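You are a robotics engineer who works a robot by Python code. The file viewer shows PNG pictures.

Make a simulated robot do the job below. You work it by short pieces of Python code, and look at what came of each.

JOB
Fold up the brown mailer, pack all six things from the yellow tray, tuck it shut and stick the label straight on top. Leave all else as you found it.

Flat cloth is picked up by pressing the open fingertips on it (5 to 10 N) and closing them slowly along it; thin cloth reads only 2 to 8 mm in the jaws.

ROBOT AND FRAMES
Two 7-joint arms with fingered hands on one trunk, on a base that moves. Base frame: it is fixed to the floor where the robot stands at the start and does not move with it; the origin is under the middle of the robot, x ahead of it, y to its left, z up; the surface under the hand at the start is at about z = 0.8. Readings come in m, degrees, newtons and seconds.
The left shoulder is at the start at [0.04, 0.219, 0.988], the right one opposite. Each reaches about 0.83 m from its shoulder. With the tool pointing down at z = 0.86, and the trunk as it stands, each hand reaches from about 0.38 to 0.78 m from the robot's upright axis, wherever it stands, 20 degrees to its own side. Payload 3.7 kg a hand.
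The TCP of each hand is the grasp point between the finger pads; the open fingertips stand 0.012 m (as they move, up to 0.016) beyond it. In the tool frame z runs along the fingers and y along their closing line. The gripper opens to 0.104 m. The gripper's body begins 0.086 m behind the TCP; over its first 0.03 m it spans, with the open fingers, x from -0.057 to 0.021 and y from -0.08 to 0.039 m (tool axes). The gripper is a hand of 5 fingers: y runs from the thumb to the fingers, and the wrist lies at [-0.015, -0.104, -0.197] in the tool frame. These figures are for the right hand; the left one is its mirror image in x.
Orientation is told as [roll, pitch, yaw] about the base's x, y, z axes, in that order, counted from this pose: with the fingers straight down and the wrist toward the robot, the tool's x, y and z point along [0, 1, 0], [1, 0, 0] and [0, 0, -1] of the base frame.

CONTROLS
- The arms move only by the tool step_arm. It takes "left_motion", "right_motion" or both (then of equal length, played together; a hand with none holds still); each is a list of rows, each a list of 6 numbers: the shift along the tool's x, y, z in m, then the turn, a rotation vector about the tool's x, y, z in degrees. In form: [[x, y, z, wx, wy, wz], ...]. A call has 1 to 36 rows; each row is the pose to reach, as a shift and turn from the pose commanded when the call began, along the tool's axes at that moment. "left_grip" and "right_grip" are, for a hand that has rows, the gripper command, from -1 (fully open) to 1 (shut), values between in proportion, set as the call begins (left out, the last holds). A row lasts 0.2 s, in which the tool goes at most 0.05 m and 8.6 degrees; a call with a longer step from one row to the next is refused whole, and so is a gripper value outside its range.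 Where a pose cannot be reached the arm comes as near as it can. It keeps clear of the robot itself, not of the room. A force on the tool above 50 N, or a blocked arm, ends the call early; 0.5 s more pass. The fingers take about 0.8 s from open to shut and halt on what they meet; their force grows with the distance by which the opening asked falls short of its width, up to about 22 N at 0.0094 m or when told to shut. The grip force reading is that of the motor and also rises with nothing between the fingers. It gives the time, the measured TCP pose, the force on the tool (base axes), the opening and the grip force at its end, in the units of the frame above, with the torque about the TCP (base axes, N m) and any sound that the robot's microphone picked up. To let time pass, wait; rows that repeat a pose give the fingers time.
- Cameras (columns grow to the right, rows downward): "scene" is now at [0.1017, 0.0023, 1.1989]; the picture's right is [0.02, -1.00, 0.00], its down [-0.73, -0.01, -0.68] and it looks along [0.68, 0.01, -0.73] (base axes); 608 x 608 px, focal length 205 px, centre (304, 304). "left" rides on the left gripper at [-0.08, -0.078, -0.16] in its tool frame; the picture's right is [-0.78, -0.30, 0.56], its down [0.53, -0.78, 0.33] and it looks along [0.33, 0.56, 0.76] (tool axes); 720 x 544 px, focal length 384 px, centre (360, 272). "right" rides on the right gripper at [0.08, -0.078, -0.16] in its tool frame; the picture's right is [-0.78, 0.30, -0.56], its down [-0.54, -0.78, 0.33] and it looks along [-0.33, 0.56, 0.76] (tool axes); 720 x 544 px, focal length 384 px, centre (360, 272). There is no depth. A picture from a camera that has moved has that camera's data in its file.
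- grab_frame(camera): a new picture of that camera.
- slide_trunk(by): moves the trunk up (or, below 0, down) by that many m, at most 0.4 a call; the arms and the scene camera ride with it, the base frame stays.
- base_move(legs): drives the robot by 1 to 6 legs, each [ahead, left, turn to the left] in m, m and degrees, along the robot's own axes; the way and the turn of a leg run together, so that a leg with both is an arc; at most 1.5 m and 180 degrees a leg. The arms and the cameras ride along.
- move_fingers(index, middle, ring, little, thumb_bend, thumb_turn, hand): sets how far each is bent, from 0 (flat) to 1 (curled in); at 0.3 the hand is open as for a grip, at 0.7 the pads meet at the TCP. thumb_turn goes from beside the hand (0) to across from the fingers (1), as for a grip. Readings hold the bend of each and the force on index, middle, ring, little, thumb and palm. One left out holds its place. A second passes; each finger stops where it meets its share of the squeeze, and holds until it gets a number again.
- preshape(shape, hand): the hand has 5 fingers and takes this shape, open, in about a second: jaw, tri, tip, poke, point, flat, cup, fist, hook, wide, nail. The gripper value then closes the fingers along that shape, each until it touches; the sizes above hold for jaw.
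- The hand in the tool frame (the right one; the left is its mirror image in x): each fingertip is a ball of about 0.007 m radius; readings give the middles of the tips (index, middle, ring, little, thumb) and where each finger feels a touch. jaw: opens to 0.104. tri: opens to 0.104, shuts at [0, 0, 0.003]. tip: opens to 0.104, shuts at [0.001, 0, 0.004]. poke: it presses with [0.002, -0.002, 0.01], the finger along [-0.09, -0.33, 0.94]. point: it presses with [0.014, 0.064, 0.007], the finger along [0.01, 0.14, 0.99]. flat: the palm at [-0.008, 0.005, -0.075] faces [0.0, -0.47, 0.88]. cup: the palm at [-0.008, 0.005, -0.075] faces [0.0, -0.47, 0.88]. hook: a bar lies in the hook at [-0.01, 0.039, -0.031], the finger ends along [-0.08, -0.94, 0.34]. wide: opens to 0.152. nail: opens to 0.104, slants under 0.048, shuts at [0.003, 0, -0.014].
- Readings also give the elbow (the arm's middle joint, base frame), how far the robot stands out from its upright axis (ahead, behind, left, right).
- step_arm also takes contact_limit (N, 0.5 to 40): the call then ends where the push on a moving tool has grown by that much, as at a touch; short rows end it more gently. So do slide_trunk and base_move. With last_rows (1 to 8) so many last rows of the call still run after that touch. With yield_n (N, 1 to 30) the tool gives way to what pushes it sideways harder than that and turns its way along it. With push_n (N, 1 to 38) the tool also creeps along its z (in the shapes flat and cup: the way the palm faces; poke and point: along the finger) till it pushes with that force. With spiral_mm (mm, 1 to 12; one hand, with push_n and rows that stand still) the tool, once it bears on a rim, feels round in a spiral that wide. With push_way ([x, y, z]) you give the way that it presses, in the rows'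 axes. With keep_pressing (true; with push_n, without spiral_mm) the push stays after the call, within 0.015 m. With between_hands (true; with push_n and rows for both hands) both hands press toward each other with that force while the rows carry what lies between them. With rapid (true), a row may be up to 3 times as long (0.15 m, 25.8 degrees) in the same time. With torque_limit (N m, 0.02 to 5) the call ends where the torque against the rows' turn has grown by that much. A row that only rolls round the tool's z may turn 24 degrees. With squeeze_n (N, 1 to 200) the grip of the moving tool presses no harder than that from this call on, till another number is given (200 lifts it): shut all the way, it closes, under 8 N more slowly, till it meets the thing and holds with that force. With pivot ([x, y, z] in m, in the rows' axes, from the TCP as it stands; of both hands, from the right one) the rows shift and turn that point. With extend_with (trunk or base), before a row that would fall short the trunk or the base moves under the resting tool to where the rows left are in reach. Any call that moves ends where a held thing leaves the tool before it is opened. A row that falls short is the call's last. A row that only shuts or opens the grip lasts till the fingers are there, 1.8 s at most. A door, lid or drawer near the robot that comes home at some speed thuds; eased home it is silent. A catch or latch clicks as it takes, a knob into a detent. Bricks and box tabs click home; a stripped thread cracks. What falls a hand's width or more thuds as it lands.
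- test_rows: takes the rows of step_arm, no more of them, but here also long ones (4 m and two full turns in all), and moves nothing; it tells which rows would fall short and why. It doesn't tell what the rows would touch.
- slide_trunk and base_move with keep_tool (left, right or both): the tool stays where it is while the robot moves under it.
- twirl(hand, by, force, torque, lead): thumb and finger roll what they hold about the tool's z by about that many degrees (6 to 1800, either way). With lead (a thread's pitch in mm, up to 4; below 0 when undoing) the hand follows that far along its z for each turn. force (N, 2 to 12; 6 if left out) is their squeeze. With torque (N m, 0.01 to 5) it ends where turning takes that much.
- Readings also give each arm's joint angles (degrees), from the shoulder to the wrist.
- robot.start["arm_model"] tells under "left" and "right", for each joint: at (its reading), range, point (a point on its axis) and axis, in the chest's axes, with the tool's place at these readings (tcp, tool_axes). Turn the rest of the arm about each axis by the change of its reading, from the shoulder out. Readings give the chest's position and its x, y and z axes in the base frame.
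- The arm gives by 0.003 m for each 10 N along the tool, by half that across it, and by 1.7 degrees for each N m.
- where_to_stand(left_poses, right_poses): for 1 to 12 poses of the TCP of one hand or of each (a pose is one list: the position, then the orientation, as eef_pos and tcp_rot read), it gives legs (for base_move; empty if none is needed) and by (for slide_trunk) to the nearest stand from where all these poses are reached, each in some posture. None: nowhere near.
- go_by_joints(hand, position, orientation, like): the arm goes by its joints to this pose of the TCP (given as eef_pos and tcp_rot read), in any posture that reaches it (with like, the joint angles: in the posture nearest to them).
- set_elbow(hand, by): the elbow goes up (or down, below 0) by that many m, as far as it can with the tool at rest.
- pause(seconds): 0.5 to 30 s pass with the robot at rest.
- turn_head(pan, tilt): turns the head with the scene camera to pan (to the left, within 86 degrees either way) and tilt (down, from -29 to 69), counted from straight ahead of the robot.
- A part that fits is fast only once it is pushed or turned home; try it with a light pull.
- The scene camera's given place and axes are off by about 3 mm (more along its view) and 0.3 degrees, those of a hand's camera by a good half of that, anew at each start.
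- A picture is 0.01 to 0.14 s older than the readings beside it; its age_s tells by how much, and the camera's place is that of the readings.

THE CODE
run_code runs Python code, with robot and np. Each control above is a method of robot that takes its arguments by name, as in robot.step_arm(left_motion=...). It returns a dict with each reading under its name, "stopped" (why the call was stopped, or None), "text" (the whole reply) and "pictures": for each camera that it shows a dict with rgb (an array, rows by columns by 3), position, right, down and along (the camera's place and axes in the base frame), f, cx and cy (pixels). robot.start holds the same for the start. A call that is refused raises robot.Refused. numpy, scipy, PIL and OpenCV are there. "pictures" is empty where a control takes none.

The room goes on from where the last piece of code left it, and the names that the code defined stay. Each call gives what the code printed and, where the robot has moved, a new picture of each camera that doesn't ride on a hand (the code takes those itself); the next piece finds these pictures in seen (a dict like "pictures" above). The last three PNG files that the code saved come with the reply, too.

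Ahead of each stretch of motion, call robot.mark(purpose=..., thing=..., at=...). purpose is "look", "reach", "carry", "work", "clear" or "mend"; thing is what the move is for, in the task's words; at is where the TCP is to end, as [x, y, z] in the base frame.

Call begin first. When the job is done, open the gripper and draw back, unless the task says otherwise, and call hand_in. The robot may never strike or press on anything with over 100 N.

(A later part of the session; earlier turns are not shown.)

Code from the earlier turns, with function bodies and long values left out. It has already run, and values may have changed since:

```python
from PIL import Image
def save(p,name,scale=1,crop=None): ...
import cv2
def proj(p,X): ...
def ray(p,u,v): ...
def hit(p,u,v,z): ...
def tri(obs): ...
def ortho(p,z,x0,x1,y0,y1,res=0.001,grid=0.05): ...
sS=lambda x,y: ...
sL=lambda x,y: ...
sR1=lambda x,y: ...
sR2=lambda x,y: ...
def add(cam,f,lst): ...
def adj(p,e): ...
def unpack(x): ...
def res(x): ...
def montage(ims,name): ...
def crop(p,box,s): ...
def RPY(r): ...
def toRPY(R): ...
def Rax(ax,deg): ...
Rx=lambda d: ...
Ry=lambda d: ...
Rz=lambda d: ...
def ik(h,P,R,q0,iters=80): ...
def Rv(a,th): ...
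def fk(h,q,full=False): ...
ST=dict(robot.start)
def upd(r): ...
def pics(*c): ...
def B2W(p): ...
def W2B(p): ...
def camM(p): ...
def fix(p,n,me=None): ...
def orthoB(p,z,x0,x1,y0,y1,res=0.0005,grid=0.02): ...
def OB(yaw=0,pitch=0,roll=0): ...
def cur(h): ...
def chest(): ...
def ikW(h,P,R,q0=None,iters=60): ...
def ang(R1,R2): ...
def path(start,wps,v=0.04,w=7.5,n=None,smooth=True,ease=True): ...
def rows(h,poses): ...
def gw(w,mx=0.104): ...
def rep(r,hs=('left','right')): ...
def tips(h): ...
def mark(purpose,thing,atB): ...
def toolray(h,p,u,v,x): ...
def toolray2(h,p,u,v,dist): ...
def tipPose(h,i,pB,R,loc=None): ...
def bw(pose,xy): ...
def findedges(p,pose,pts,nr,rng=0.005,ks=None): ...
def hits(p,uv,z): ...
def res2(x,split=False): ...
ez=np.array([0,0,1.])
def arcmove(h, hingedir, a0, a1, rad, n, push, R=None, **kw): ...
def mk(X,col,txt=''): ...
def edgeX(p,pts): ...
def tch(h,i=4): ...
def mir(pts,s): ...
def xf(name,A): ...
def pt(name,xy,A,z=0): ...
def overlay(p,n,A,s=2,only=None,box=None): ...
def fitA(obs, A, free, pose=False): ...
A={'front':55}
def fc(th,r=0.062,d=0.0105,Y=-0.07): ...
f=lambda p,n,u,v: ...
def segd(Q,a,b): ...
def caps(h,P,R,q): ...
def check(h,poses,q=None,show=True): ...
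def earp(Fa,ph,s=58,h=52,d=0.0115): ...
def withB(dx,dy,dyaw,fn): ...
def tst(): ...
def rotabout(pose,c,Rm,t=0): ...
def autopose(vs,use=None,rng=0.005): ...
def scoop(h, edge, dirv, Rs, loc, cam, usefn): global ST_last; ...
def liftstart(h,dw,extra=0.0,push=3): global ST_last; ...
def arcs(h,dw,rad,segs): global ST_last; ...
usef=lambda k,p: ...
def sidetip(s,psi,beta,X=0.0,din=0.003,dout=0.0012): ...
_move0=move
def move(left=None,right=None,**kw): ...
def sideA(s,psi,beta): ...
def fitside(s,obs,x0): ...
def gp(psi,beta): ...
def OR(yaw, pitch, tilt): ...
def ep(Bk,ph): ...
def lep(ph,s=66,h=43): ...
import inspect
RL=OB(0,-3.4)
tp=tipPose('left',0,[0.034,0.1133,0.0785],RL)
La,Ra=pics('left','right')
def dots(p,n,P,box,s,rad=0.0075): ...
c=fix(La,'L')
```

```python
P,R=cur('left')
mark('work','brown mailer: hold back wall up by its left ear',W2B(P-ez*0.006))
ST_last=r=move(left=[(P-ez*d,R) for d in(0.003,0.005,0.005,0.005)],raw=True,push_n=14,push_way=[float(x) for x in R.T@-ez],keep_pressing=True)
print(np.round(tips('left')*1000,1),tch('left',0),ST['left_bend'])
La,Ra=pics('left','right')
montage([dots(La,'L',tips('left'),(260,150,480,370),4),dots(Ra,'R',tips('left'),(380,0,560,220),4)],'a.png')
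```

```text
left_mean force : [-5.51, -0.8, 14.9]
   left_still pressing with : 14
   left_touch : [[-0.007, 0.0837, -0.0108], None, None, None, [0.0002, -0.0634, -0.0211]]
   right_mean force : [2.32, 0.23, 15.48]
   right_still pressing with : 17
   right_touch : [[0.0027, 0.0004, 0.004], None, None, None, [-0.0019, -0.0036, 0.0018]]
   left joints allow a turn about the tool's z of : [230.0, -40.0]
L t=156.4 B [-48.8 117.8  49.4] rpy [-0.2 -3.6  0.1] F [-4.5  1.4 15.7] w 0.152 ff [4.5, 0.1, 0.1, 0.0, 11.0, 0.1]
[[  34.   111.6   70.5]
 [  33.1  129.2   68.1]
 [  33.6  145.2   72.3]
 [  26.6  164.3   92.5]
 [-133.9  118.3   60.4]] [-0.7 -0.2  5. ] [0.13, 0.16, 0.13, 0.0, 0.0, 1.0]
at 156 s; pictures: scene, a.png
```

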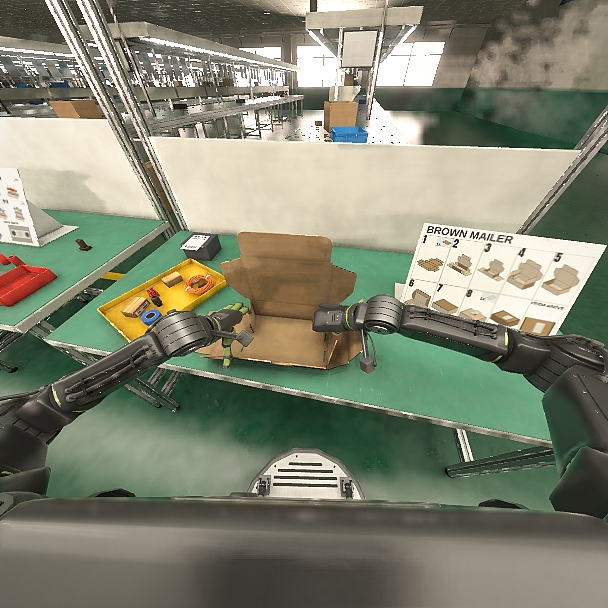

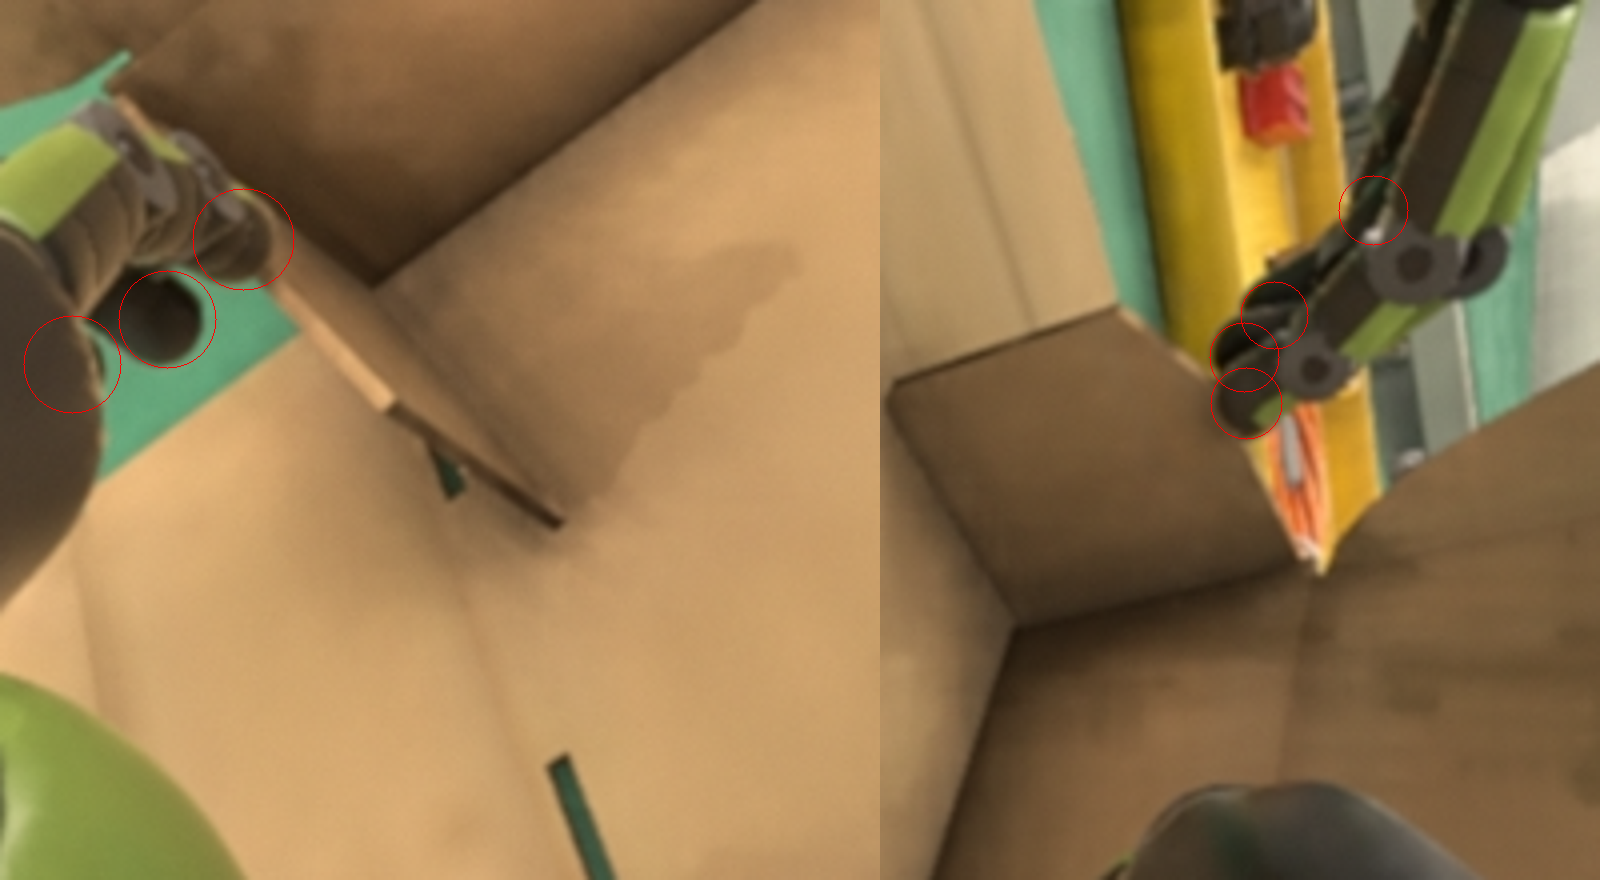

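```python
overlay(La,'L',A,1.6).save('a.png'); overlay(Ra,'R',A,1.6).save('b.png')
P,R=cur('left');print(np.round(W2B(P+R@np.array([0.0002,-0.0634,-0.0211]))*1000,1))
```

```text
[-113.4  118.    66.5]
at 156 s; pictures: a.png, b.png
```

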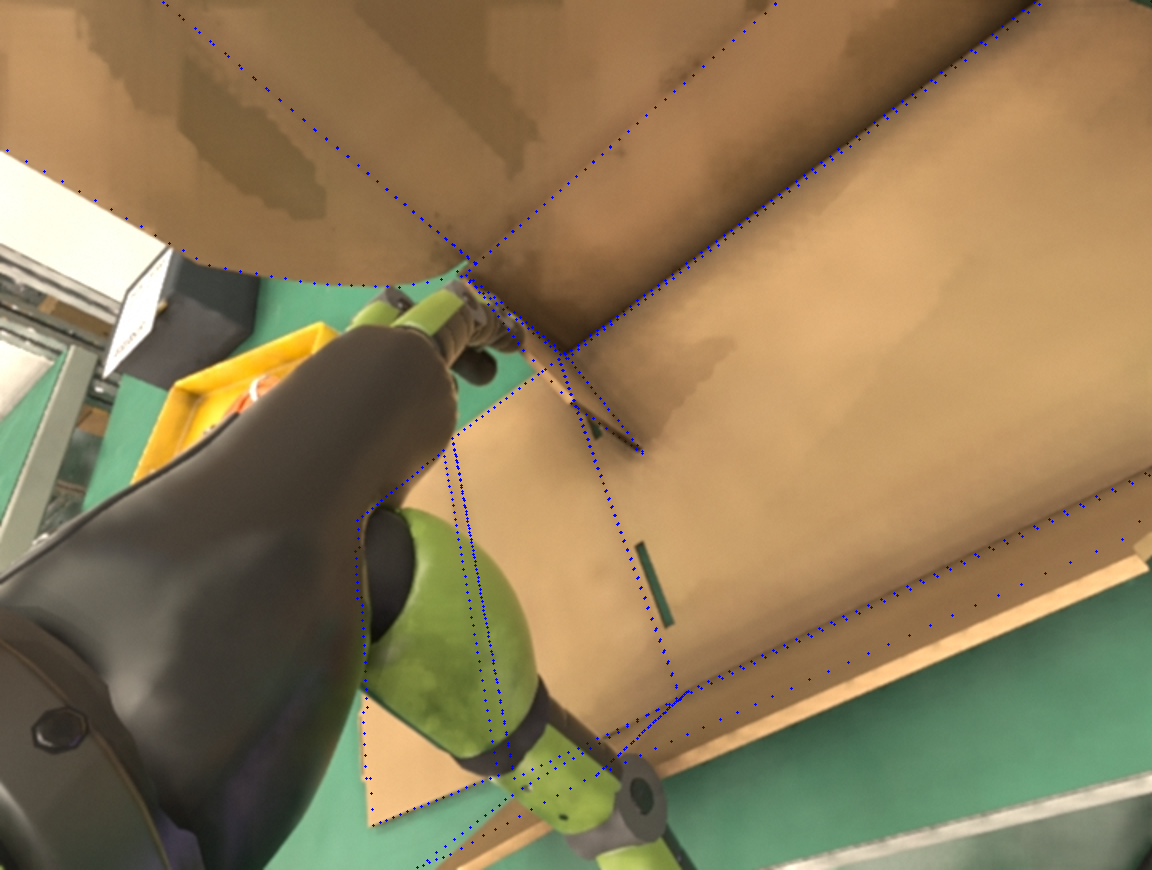

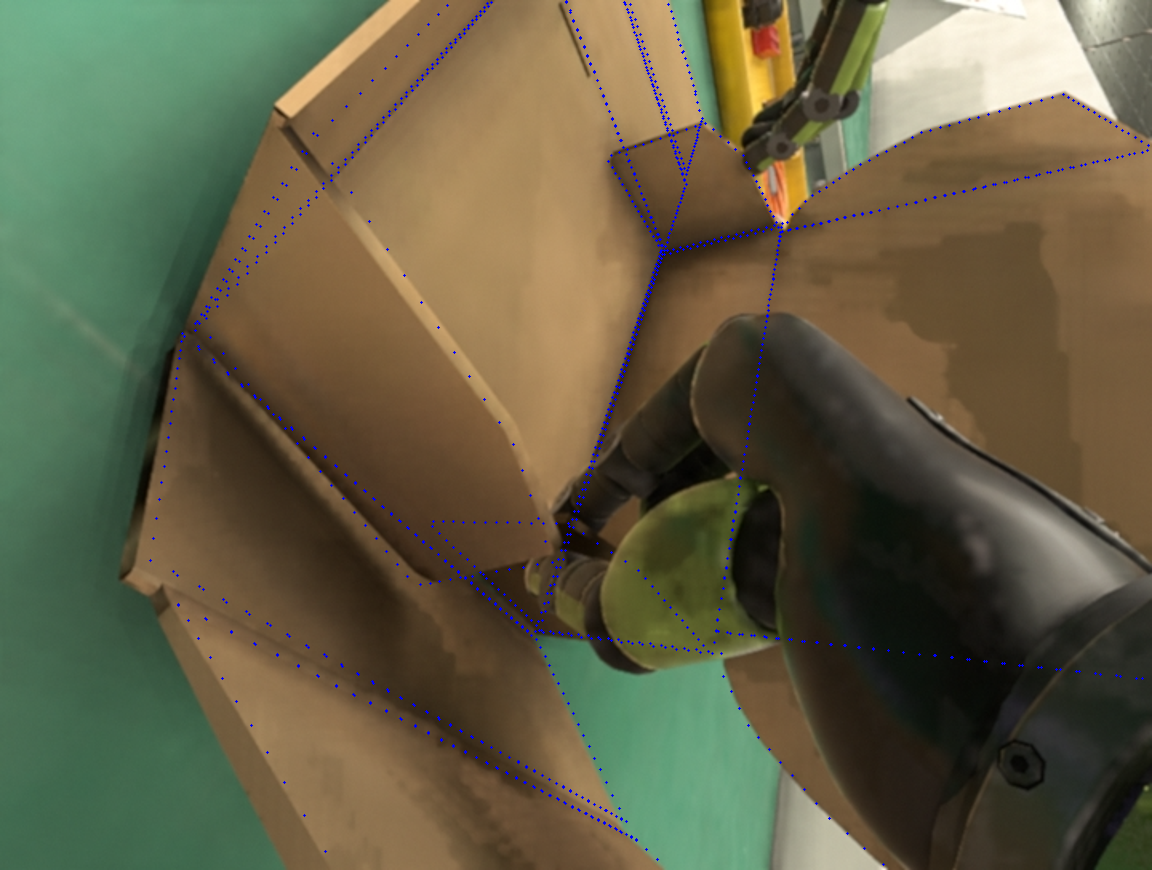

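```python
A['front']=65.5
def sidepoint(s,psi,beta,r,X=0.0,off=0.008):
    n='L' if s>0 else 'R';A2={'out'+n:psi,'roll'+n:beta*0.6,'in'+n:beta*0.4}
    return pt('in'+n,(X*1000,s*(211.5+r*1000)),A2,-0.0024-off)
print(np.round(W2B(cur('right')[0])*1000,1))
fitside(-1,[(Ra,'R','out',(-85.5,204),127/1.6,575/1.6),(Ra,'R','in',(-82,211.5),163/1.6,605/1.6),(Ra,'R','in',(-80,250),300/1.6,868/1.6)][:2],[46,21])
for psi,b,r_ in[(46,21,0.045),(60,22,0.042),(75,24,0.038),(90,26,0.035),(90,60,0.031),(90,90,0.027)]: print(psi,b,np.round(sidepoint(-1,psi,b,r_,-0.005)*1000,1))
IDX=np.array([0.004,0.027,0.007])
W=[(B2W([0.010,-0.120,0.100]),OR(90,0,22)),(B2W([0.0,-0.170,0.152]),OR(90,10,16)),(B2W([-0.005,-0.240,0.152]),OR(90,25,12)),(B2W([-0.005,-0.262,0.110]),OR(90,38,10)),tipPose('right',0,sidepoint(-1,46,21,0.045,-0.005,0.016),OR(90,40,10),IDX),tipPose('right',0,sidepoint(-1,90,26,0.035,-0.005),OR(90,30,10),IDX),tipPose('right',0,sidepoint(-1,90,90,0.027,-0.005),OR(90,30,10),IDX),(B2W([-0.005,-0.125,0.04]),OR(90,0,10))]
q=None
for w_ in W: q=check('right',[w_],q)
```

```text
[  22.  -118.5   41.2]
psi,beta [43.7 59.7] [-0.2  1.6  3.3  2.9]
46 21 [  -5.  -210.9   97.3]
60 22 [  -5.  -183.4  111.7]
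75 24 [  -5.  -151.3  118.2]
90 26 [  -5.  -119.4  117. ]
90 60 [  -5.  -101.8  103.8]
90 90 [ -5.  -95.4  87.9]
right {'easel': (np.float64(0.259), 'fore'), 'table': (np.float64(0.166), 'palm')} [ 72.  43. -77. 118.  66. -56. -15.]
right {'easel': (np.float64(0.272), 'wrist'), 'table': (np.float64(0.218), 'palm')} [ 82.  45. -74. 118.  81. -72. -15.]
right {'easel': (np.float64(0.248), 'palm'), 'table': (np.float64(0.209), 'palm')} [ 87.  48. -78. 116.  84. -85. -16.]
right {'easel': (np.float64(0.218), 'palm'), 'table': (np.float64(0.154), 'palm')} [ 86.  43. -85. 113.  78. -92. -13.]
right {'easel': (np.float64(0.24), 'palm'), 'table': (np.float64(0.159), 'palm')} [ 87.  36. -86. 111.  78. -95. -10.]
right {'easel': (np.float64(0.259), 'upper'), 'table': (np.float64(0.189), 'palm')} [ 87.  26. -81. 104.  80. -90.  -7.]
right {'easel': (np.float64(0.252), 'upper'), 'table': (np.float64(0.16), 'palm')} [ 85.  22. -84. 101.  77. -87.  -5.]
right {'easel': (np.float64(0.22), 'fore'), 'table': (np.float64(0.112), 'palm')} [ 66.  42. -78. 110.  76. -54. -22.]
at 156 s; pictures: none, as the robot has not moved
```

```python
A.update(sideA(-1,45.7,21))
mark('clear','brown mailer: right back ear',[0.010,-0.120,0.100])
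ST_last=r=move(right=[(B2W([0.010,-0.120,0.112]),OR(90,0,22))],v=0.028,rg=gw(0.04))
print(np.round(tips('left')*1000,1),ST['left_finger forces'],ST['right_fingertips'])
La,Ra=pics('left','right')
overlay(La,'L',A,1.4).save('a.png'); overlay(Ra,'R',A,1.4).save('b.png')
```

```text
left_still pressing with : 14
   left_touch : [[-0.006, 0.0827, -0.0104], None, None, None, [0.0006, -0.0629, -0.0208]]
   right joints allow a turn about the tool's z of : [100.0, -190.0]
R t=158.5 B [  13.1 -122.3  101.8] rpy [-21.1   0.7  90.4] F [ 0.3  0.1 -0.4] w 0.0396 ff [0.1, 0.0, 0.0, 0.0, 0.0, 0.0]
[[  35.8  112.9   70.5]
 [  35.7  130.4   70. ]
 [  36.2  146.4   74.2]
 [  29.1  165.4   94.3]
 [-131.2  119.4   59.6]] [6.2, 0.1, 0.0, 0.0, 8.9, 0.0] [[0.0004, 0.027, 0.0042], [-0.0079, -0.0024, -0.0478], [-0.0248, -0.0066, -0.0565], [-0.0359, -0.008, -0.0617], [-0.0003, -0.0277, 0.0038]]
at 158 s; pictures: scene, a.png, b.png
```

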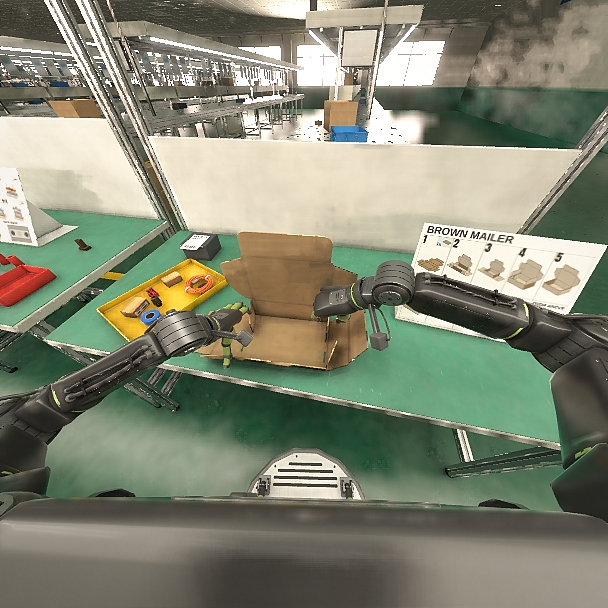

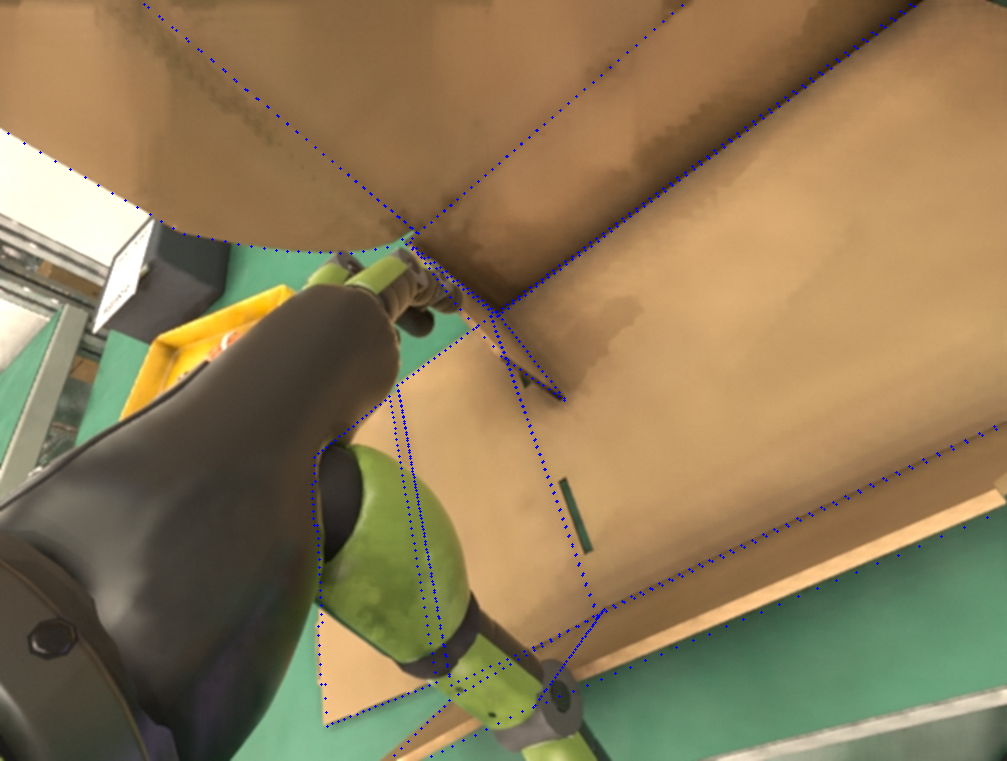

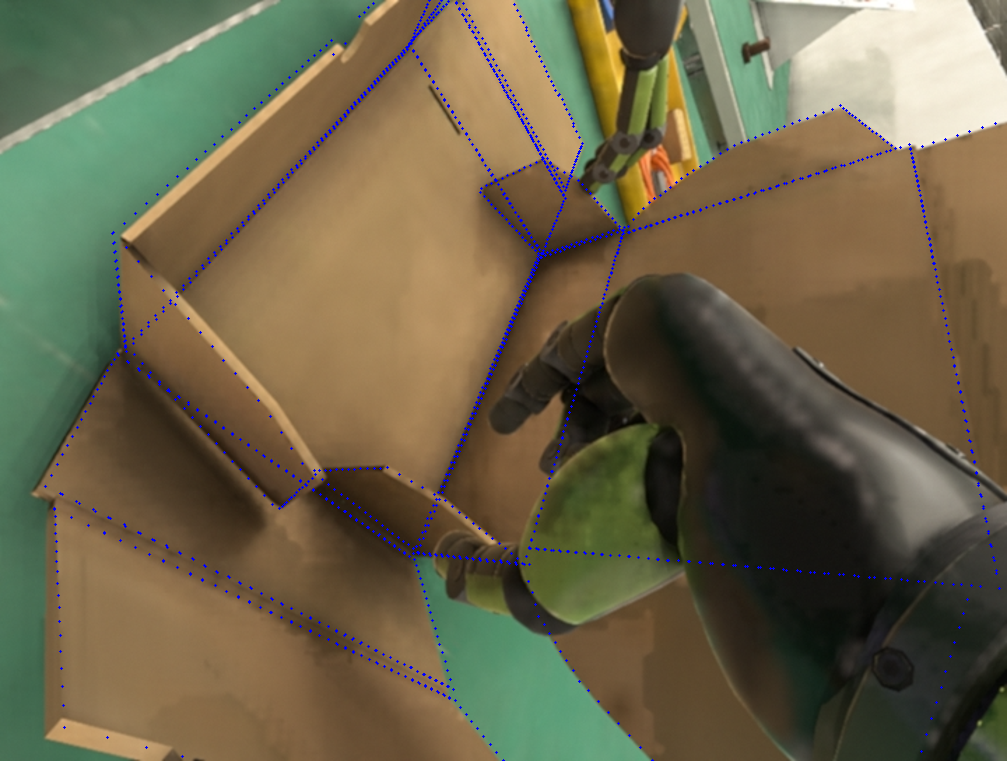

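```python
IDX=np.array([0.001,0.027,0.0042])
pre=tipPose('right',0,sidepoint(-1,46,21,0.047,-0.005,0.016),OR(90,40,10),IDX)
mark('reach','brown mailer: right side flap',W2B(pre[0]))
ST_last=r=move(right=[(B2W([0.002,-0.165,0.152]),OR(90,10,16)),(B2W([-0.005,-0.240,0.154]),OR(90,25,12)),(B2W([-0.005,-0.262,0.112]),OR(90,38,10)),pre],v=0.036,quiet=True)
print(np.round(tips('right')[[0,4]]*1000,1),ST['right_finger forces'])
ps=[tipPose('right',0,sidepoint(-1,np.interp(t,[0,1],[46,84]),21+3*t,0.045-0.009*t,-0.005),OR(90,40-9*t,10),IDX) for t in np.linspace(0,1,9)]
mark('work','brown mailer: raise right outer wall',W2B(ps[-1][0]))
ST_last=r=move(right=ps,raw=True)
print(np.round(tips('right')[[0,4]]*1000,1),tch('right',0),ST['left_finger forces'])
La,Ra=pics('left','right')
A.update(sideA(-1,84,24));A['feR']=85
overlay(La,'L',A,1.4).save('a.png'); overlay(Ra,'R',A,1.6).save('b.png')
```

```text
[[  -5.2 -222.6   98.9]
 [ -11.6 -262.4  131.3]] [5.1, 0.0, 0.1, 0.0, 0.0, 0.1]
   left_still pressing with : 14
   left_touch : [[-0.0053, 0.0832, -0.01], None, None, None, [0.0009, -0.0639, -0.0209]]
   right_touch : [[0.0007, 0.0369, -0.0001], None, None, None, None]
   right joints allow a turn about the tool's z of : [170.0, -160.0]
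R t=163.1 B [  -7.5 -150.9  136.6] rpy [-11.1  30.1  84.9] F [0.2 0.5 1.2] w 0.0403 ff [1.2, 0.1, 0.0, 0.1, 0.1, 0.1]
[[  -4.4 -129.5  119.2]
 [  -8.8 -176.7  147.3]] [ 1.   9.5 -4.5] [6.2, 0.0, 0.0, 0.0, 9.2, 0.0]
at 163 s; pictures: scene, a.png, b.png
```

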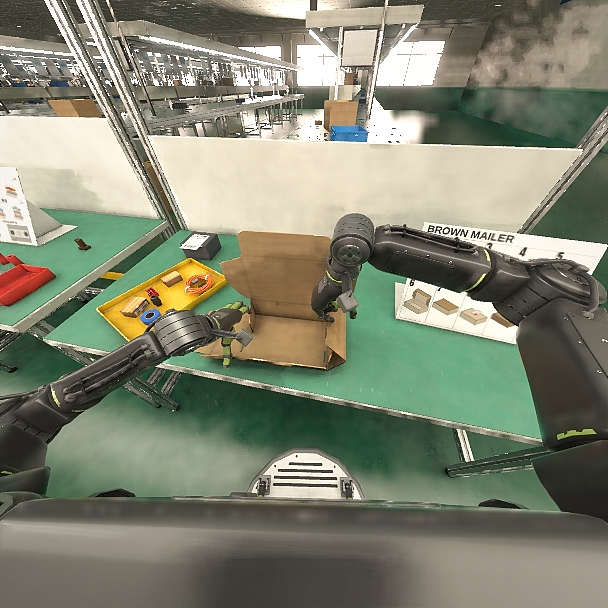

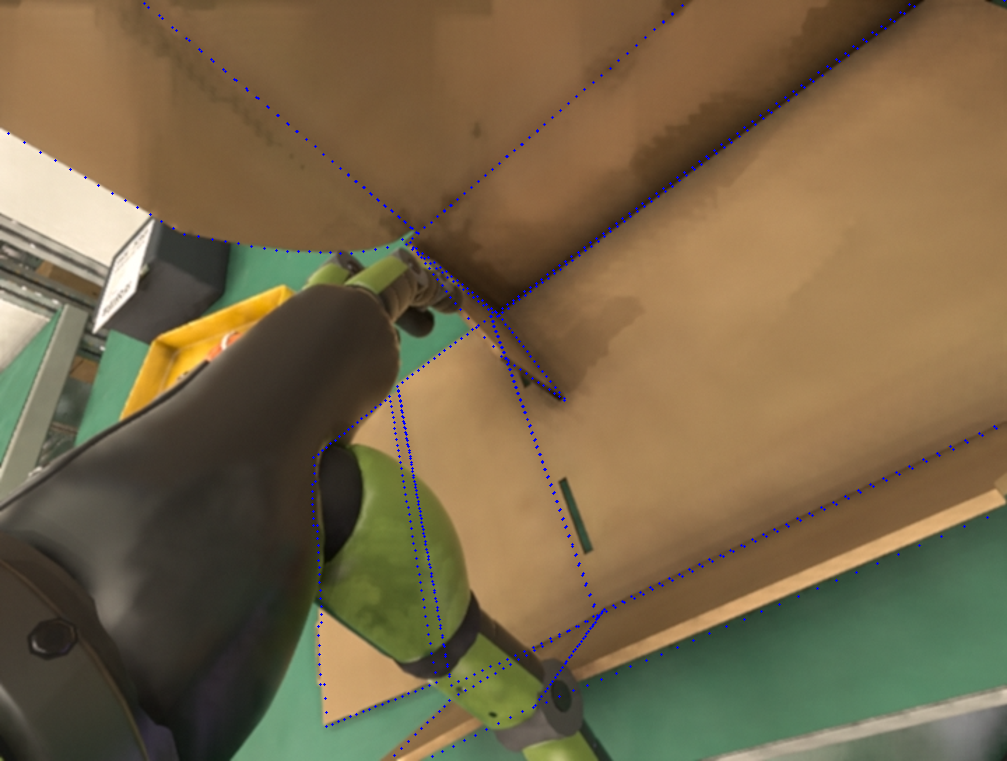

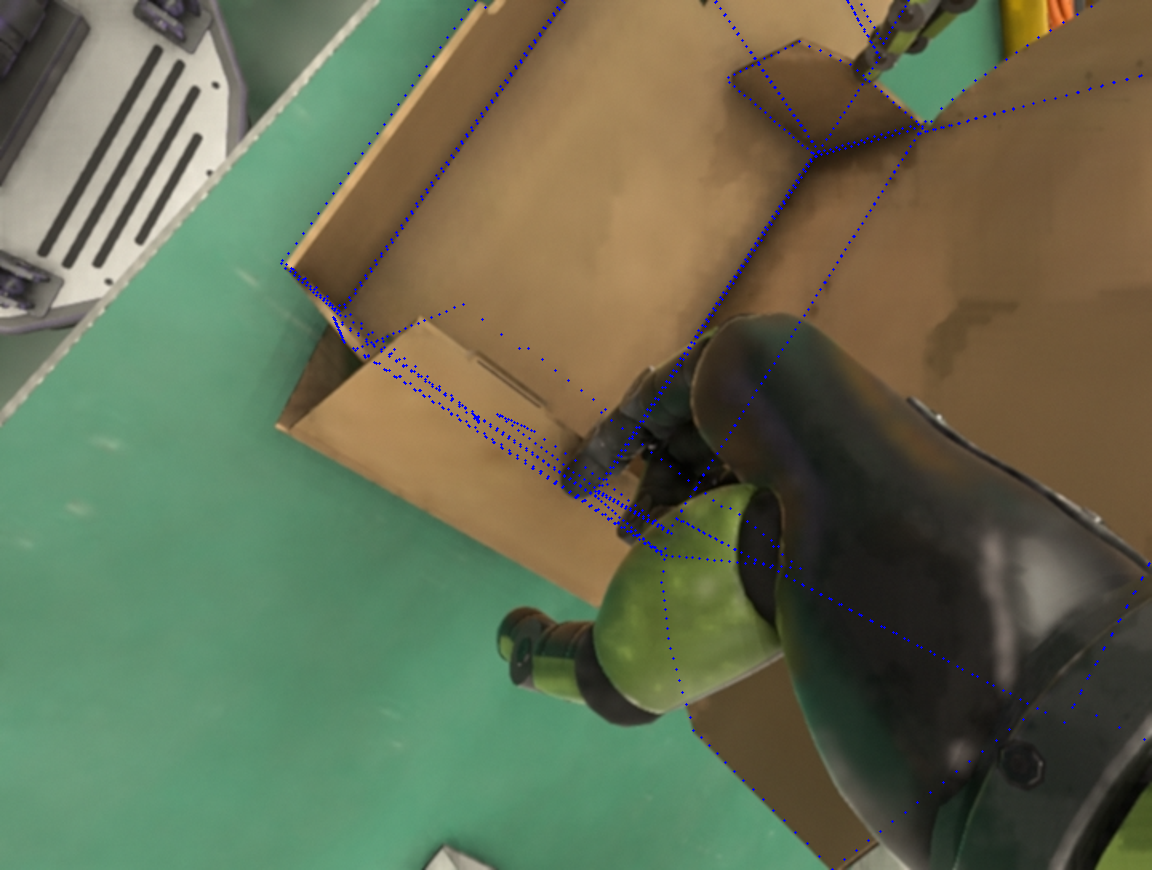

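```python
fitside(-1,[(Ra,'R','out',(-85.5,204),277/1.6,427/1.6),(Ra,'R','in',(-78.5,283.5),420/1.6,317/1.6)],[60,60])
overlay(Ra,'R',A,3,box=(150,130,480,450)).save('b.png')
P,R=cur('right');print(np.round(W2B(P+R@np.array([0.0007,0.0369,-0.0001]))*1000,1)); print(np.round(tips('right')*1000,1))
print(np.round(pt('inR',(0,-283.5),A)*1000,1),np.round(pt('outR',(0,-204),A)*1000,1))
```

```text
psi,beta [54.  85.6] [ 0.7 -0.2 -1.  -0.4]
[  -5.4 -119.1  118.1]
[[  -4.4 -129.5  119.2]
 [  -7.  -128.6  179.7]
 [   8.1 -127.7  192. ]
 [  18.1 -126.2  199. ]
 [  -8.8 -176.7  147.3]]
[   0.  -116.4  113.1] [   0.  -171.9   60.6]
at 163 s; pictures: b.png
```

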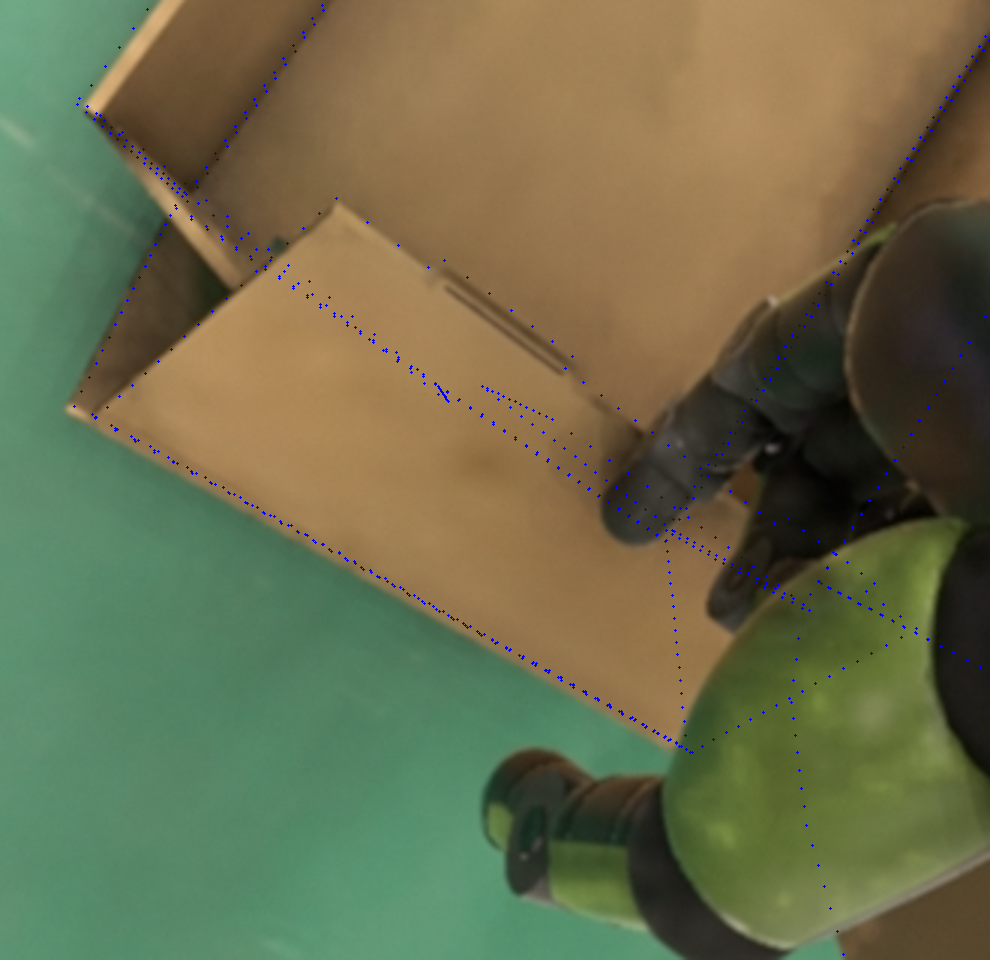

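```python
def outpoint(s,psi,rad,X=0.0,off=0.0075):
    n='L' if s>0 else 'R'
    return pt('out'+n,(X*1000,s*(128.5+rad*1000)),{'out'+n:psi},-0.0024-off)
THB=np.array([-0.0003,-0.0335,0.0038])
pre=tipPose('right',4,outpoint(-1,54,0.066,-0.005,0.019),OR(90,-57,6),THB)
mid=tipPose('right',0,[-0.005,-0.150,0.110],OR(90,-12,8),IDX)
up=tipPose('right',4,outpoint(-1,86,0.060,-0.005),OR(90,-50,6),THB)
fin=(B2W([-0.005,-0.125,0.04]),OR(90,0,6))
q=None
for w_ in [mid,pre,up,fin]:
    q=check('right',[w_],q);print(np.round(W2B(w_[0]+w_[1]@np.array([0,0.0335,0.004]))*1000),np.round(W2B(w_[0]+w_[1]@THB)*1000),'wrist',np.round(W2B(w_[0]+w_[1]@np.array([-0.015,-0.104,-0.197]))*1000),'cam',np.round(W2B(w_[0]+w_[1]@np.array([0.08,-0.078,-0.16]))*1000))
r=move(right=[mid,pre],test=True)
```

```text
right {'easel': (np.float64(0.206), 'fore'), 'table': (np.float64(0.182), 'palm')} [ 63.  57. -65. 114. 100. -52. -41.]
[  -4. -144.  112.] [  -2. -209.   98.] wrist [ -13. -320.  280.] cam [-103. -287.  236.]
right {'easel': (np.float64(0.09), 'fore'), 'table': (np.float64(0.04), 'fore')} [  26.   48.  -42.   92.  151.  -57. -106.]
[ -11. -147.   96.] [  -5. -184.   40.] wrist [   4. -390.   92.] cam [ -90. -345.   84.]
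right {'easel': (np.float64(0.12), 'fore'), 'table': (np.float64(0.082), 'fore')} [ 34.  48. -50.  99. 142. -45. -94.]
[-11. -98. 109.] [  -5. -141.   58.] wrist [   2. -341.  134.] cam [ -92. -295.  120.]
right {'easel': (np.float64(0.211), 'fore'), 'table': (np.float64(0.113), 'palm')} [ 76.  43. -90. 108.  86. -48. -23.]
[ -5. -92.  36.] [  -4. -158.   36.] wrist [ -11. -229.  237.] cam [-101. -203.  191.]
13 rows: every row is in reach
right fingertips at the last pose, as now bent (base frame): [[0.411, -0.012, 0.892], [0.439, -0.066, 0.897], [0.458, -0.068, 0.9], [0.47, -0.07, 0.903], [0.426, -0.039, 0.848]]
at 163 s; pictures: scene
```

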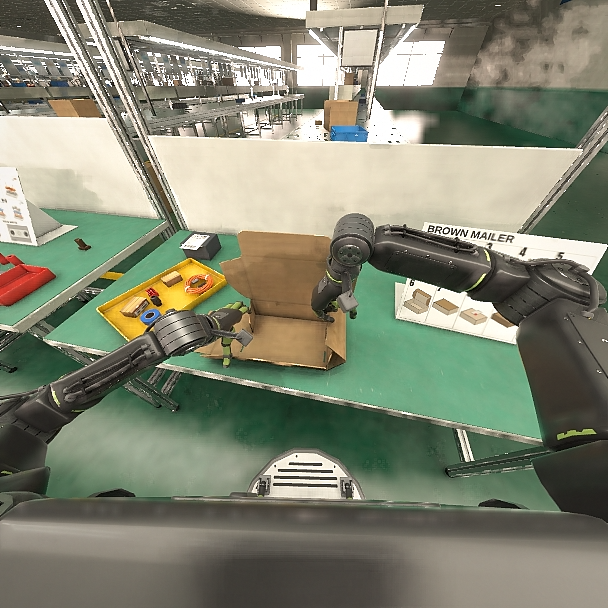

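```python
THB0=np.array([-0.0003,-0.0277,0.0038])
pre=tipPose('right',4,[-0.005,-0.188,0.052],OR(90,-55,6),THB0)
mark('mend','brown mailer: right outer wall',W2B(pre[0]))
ST_last=r=move(right=[mid,pre],v=0.03,w=7.8)
print(np.round(tips('right')*1000,1),ST['right_elbow'],ST['right_joint angles'],ST['left_finger forces'])
La,Ra=pics('left','right')
overlay(Ra,'R',A,1.6).save('b.png')
```

```text
left_still pressing with : 14
   left_touch : [[-0.0056, 0.0828, -0.0099], None, None, None, [0.0012, -0.0628, -0.0206]]
   right_touch : [[0.003, 0.0304, 0.012], None, None, None, None]
   right joints allow a turn about the tool's z of : [80.0, -120.0]
R t=166.1 B [  -6.8 -176.1   76.8] rpy [-10.9 -54.9  98.6] F [ 0.3 -0.4  0.8] w 0.0416 ff [1.6, 0.0, 0.1, 0.1, 0.0, 0.1]
[[  -8.9 -157.    97.1]
 [  -2.  -216.8  102.7]
 [  14.6 -226.5  106. ]
 [  25.4 -231.7  109. ]
 [  -3.9 -188.7   52. ]] [0.3259, -0.4623, 0.9398] [23.5, 48.2, -37.5, 93.4, 147.1, -56.9, -102.1] [5.4, 0.1, 0.0, 0.1, 9.0, 0.0]
at 166 s; pictures: scene, b.png
```

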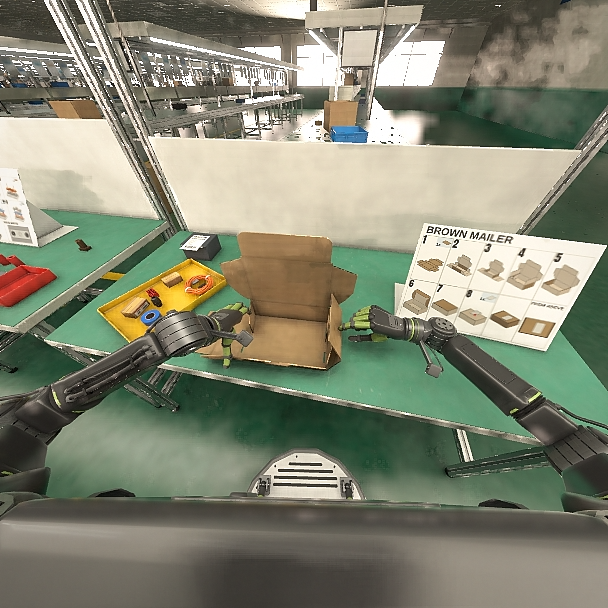

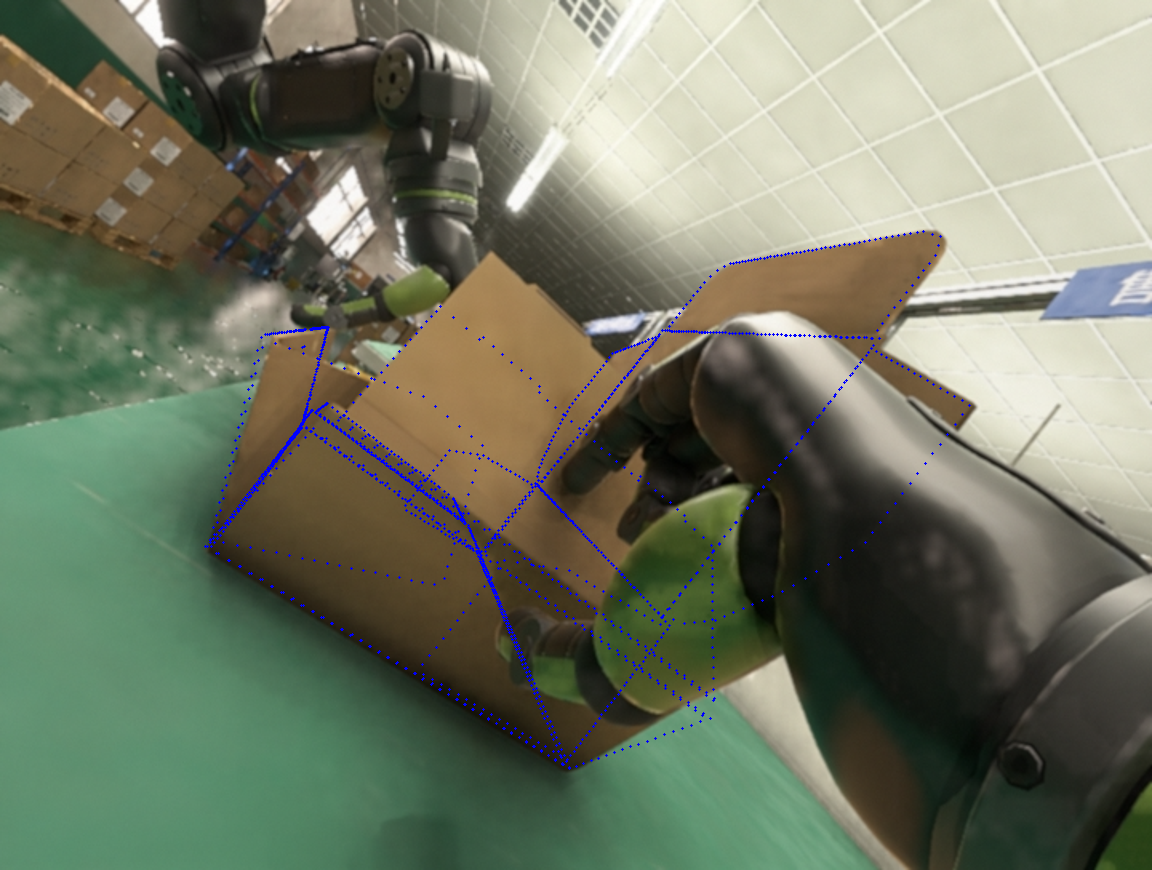

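```python
fitside(-1,[(Ra,'R','out',(-85.5,204),322/1.6,410/1.6),(Ra,'R','in',(-78.5,283.5),491/1.6,252/1.6)],[60,60])
overlay(Ra,'R',A,3,box=(110,130,480,500),only=['outR','rollR','inR','front','feR']).save('b.png')
crop(Ra,(150,170,290,310),7).save('a.png')
```

```text
psi,beta [61.1 54.9] [2.4 1.9 0.  0.1]
at 166 s; pictures: b.png, a.png
```

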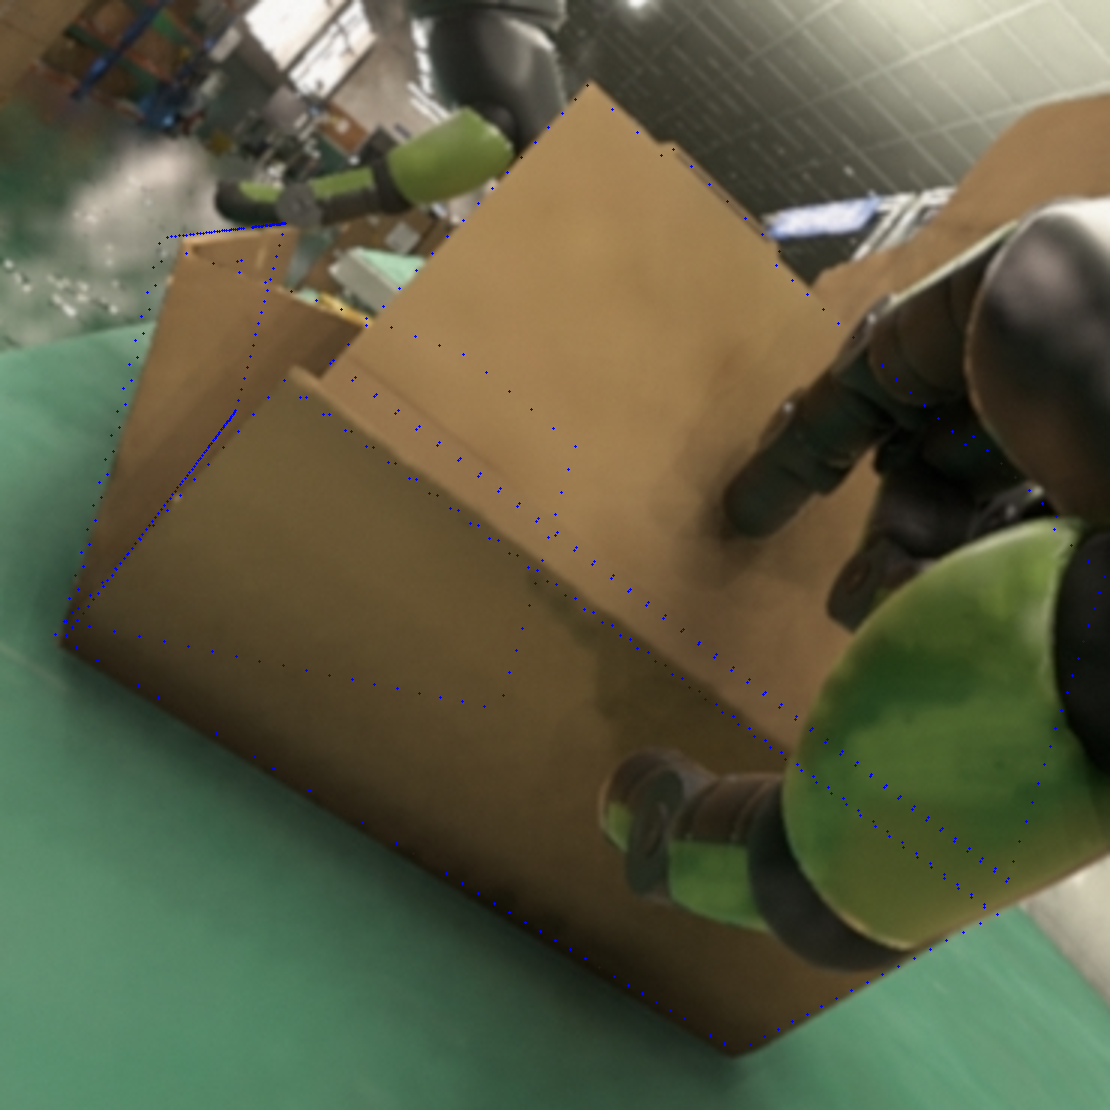

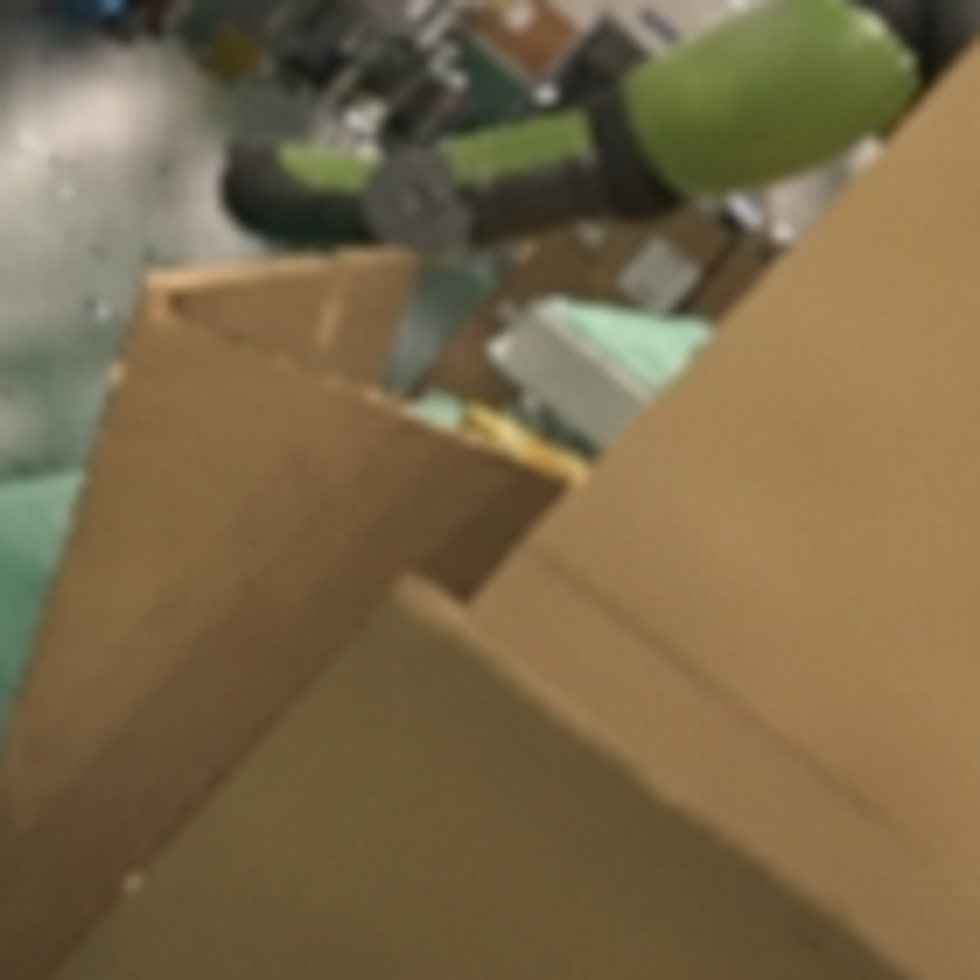

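```python
wp=[tipPose('right',4,outpoint(-1,a,rad,-0.005),OR(90,-55,6),THB) for a,rad in[(61,0.063),(69,0.062),(77,0.061),(85,0.060)]]
mark('work','brown mailer: raise right outer wall',W2B(wp[-1][0]))
ST_last=r=move(right=wp,v=0.009,rg=gw(0.052))
print(np.round(tips('right')[[0,4]]*1000,1),tch('right',4),ST['left_finger forces'],np.round(tips('left')[[0,4]]*1000,1))
La,Ra=pics('left','right')
A.update(sideA(-1,85,54));A['feR']=88;A['front']=67
overlay(Ra,'R',A,1.6).save('b.png');overlay(La,'L',A,1.4).save('a.png')
```

```text
left_still pressing with : 14
   left_touch : [[-0.0065, 0.0832, -0.0101], None, None, None, [0.0008, -0.0629, -0.022]]
   right_touch : [[0.0016, 0.0357, 0.0117], None, None, None, None]
   right joints allow a turn about the tool's z of : [80.0, -130.0]
R t=168.0 B [ -11.5 -125.    86. ] rpy [-10.1 -54.4  98.6] F [-0.5 -1.9  0.5] w 0.0523 ff [1.3, 0.0, 0.1, 0.1, 0.2, 0.0]
[[ -12.6 -102.5  110.4]
 [  -8.1 -142.8   55.7]] None [5.9, 0.0, 0.1, 0.0, 8.5, 0.1] [[  35.6  112.3   71.1]
 [-131.4  119.5   59.5]]
at 168 s; pictures: scene, b.png, a.png
```

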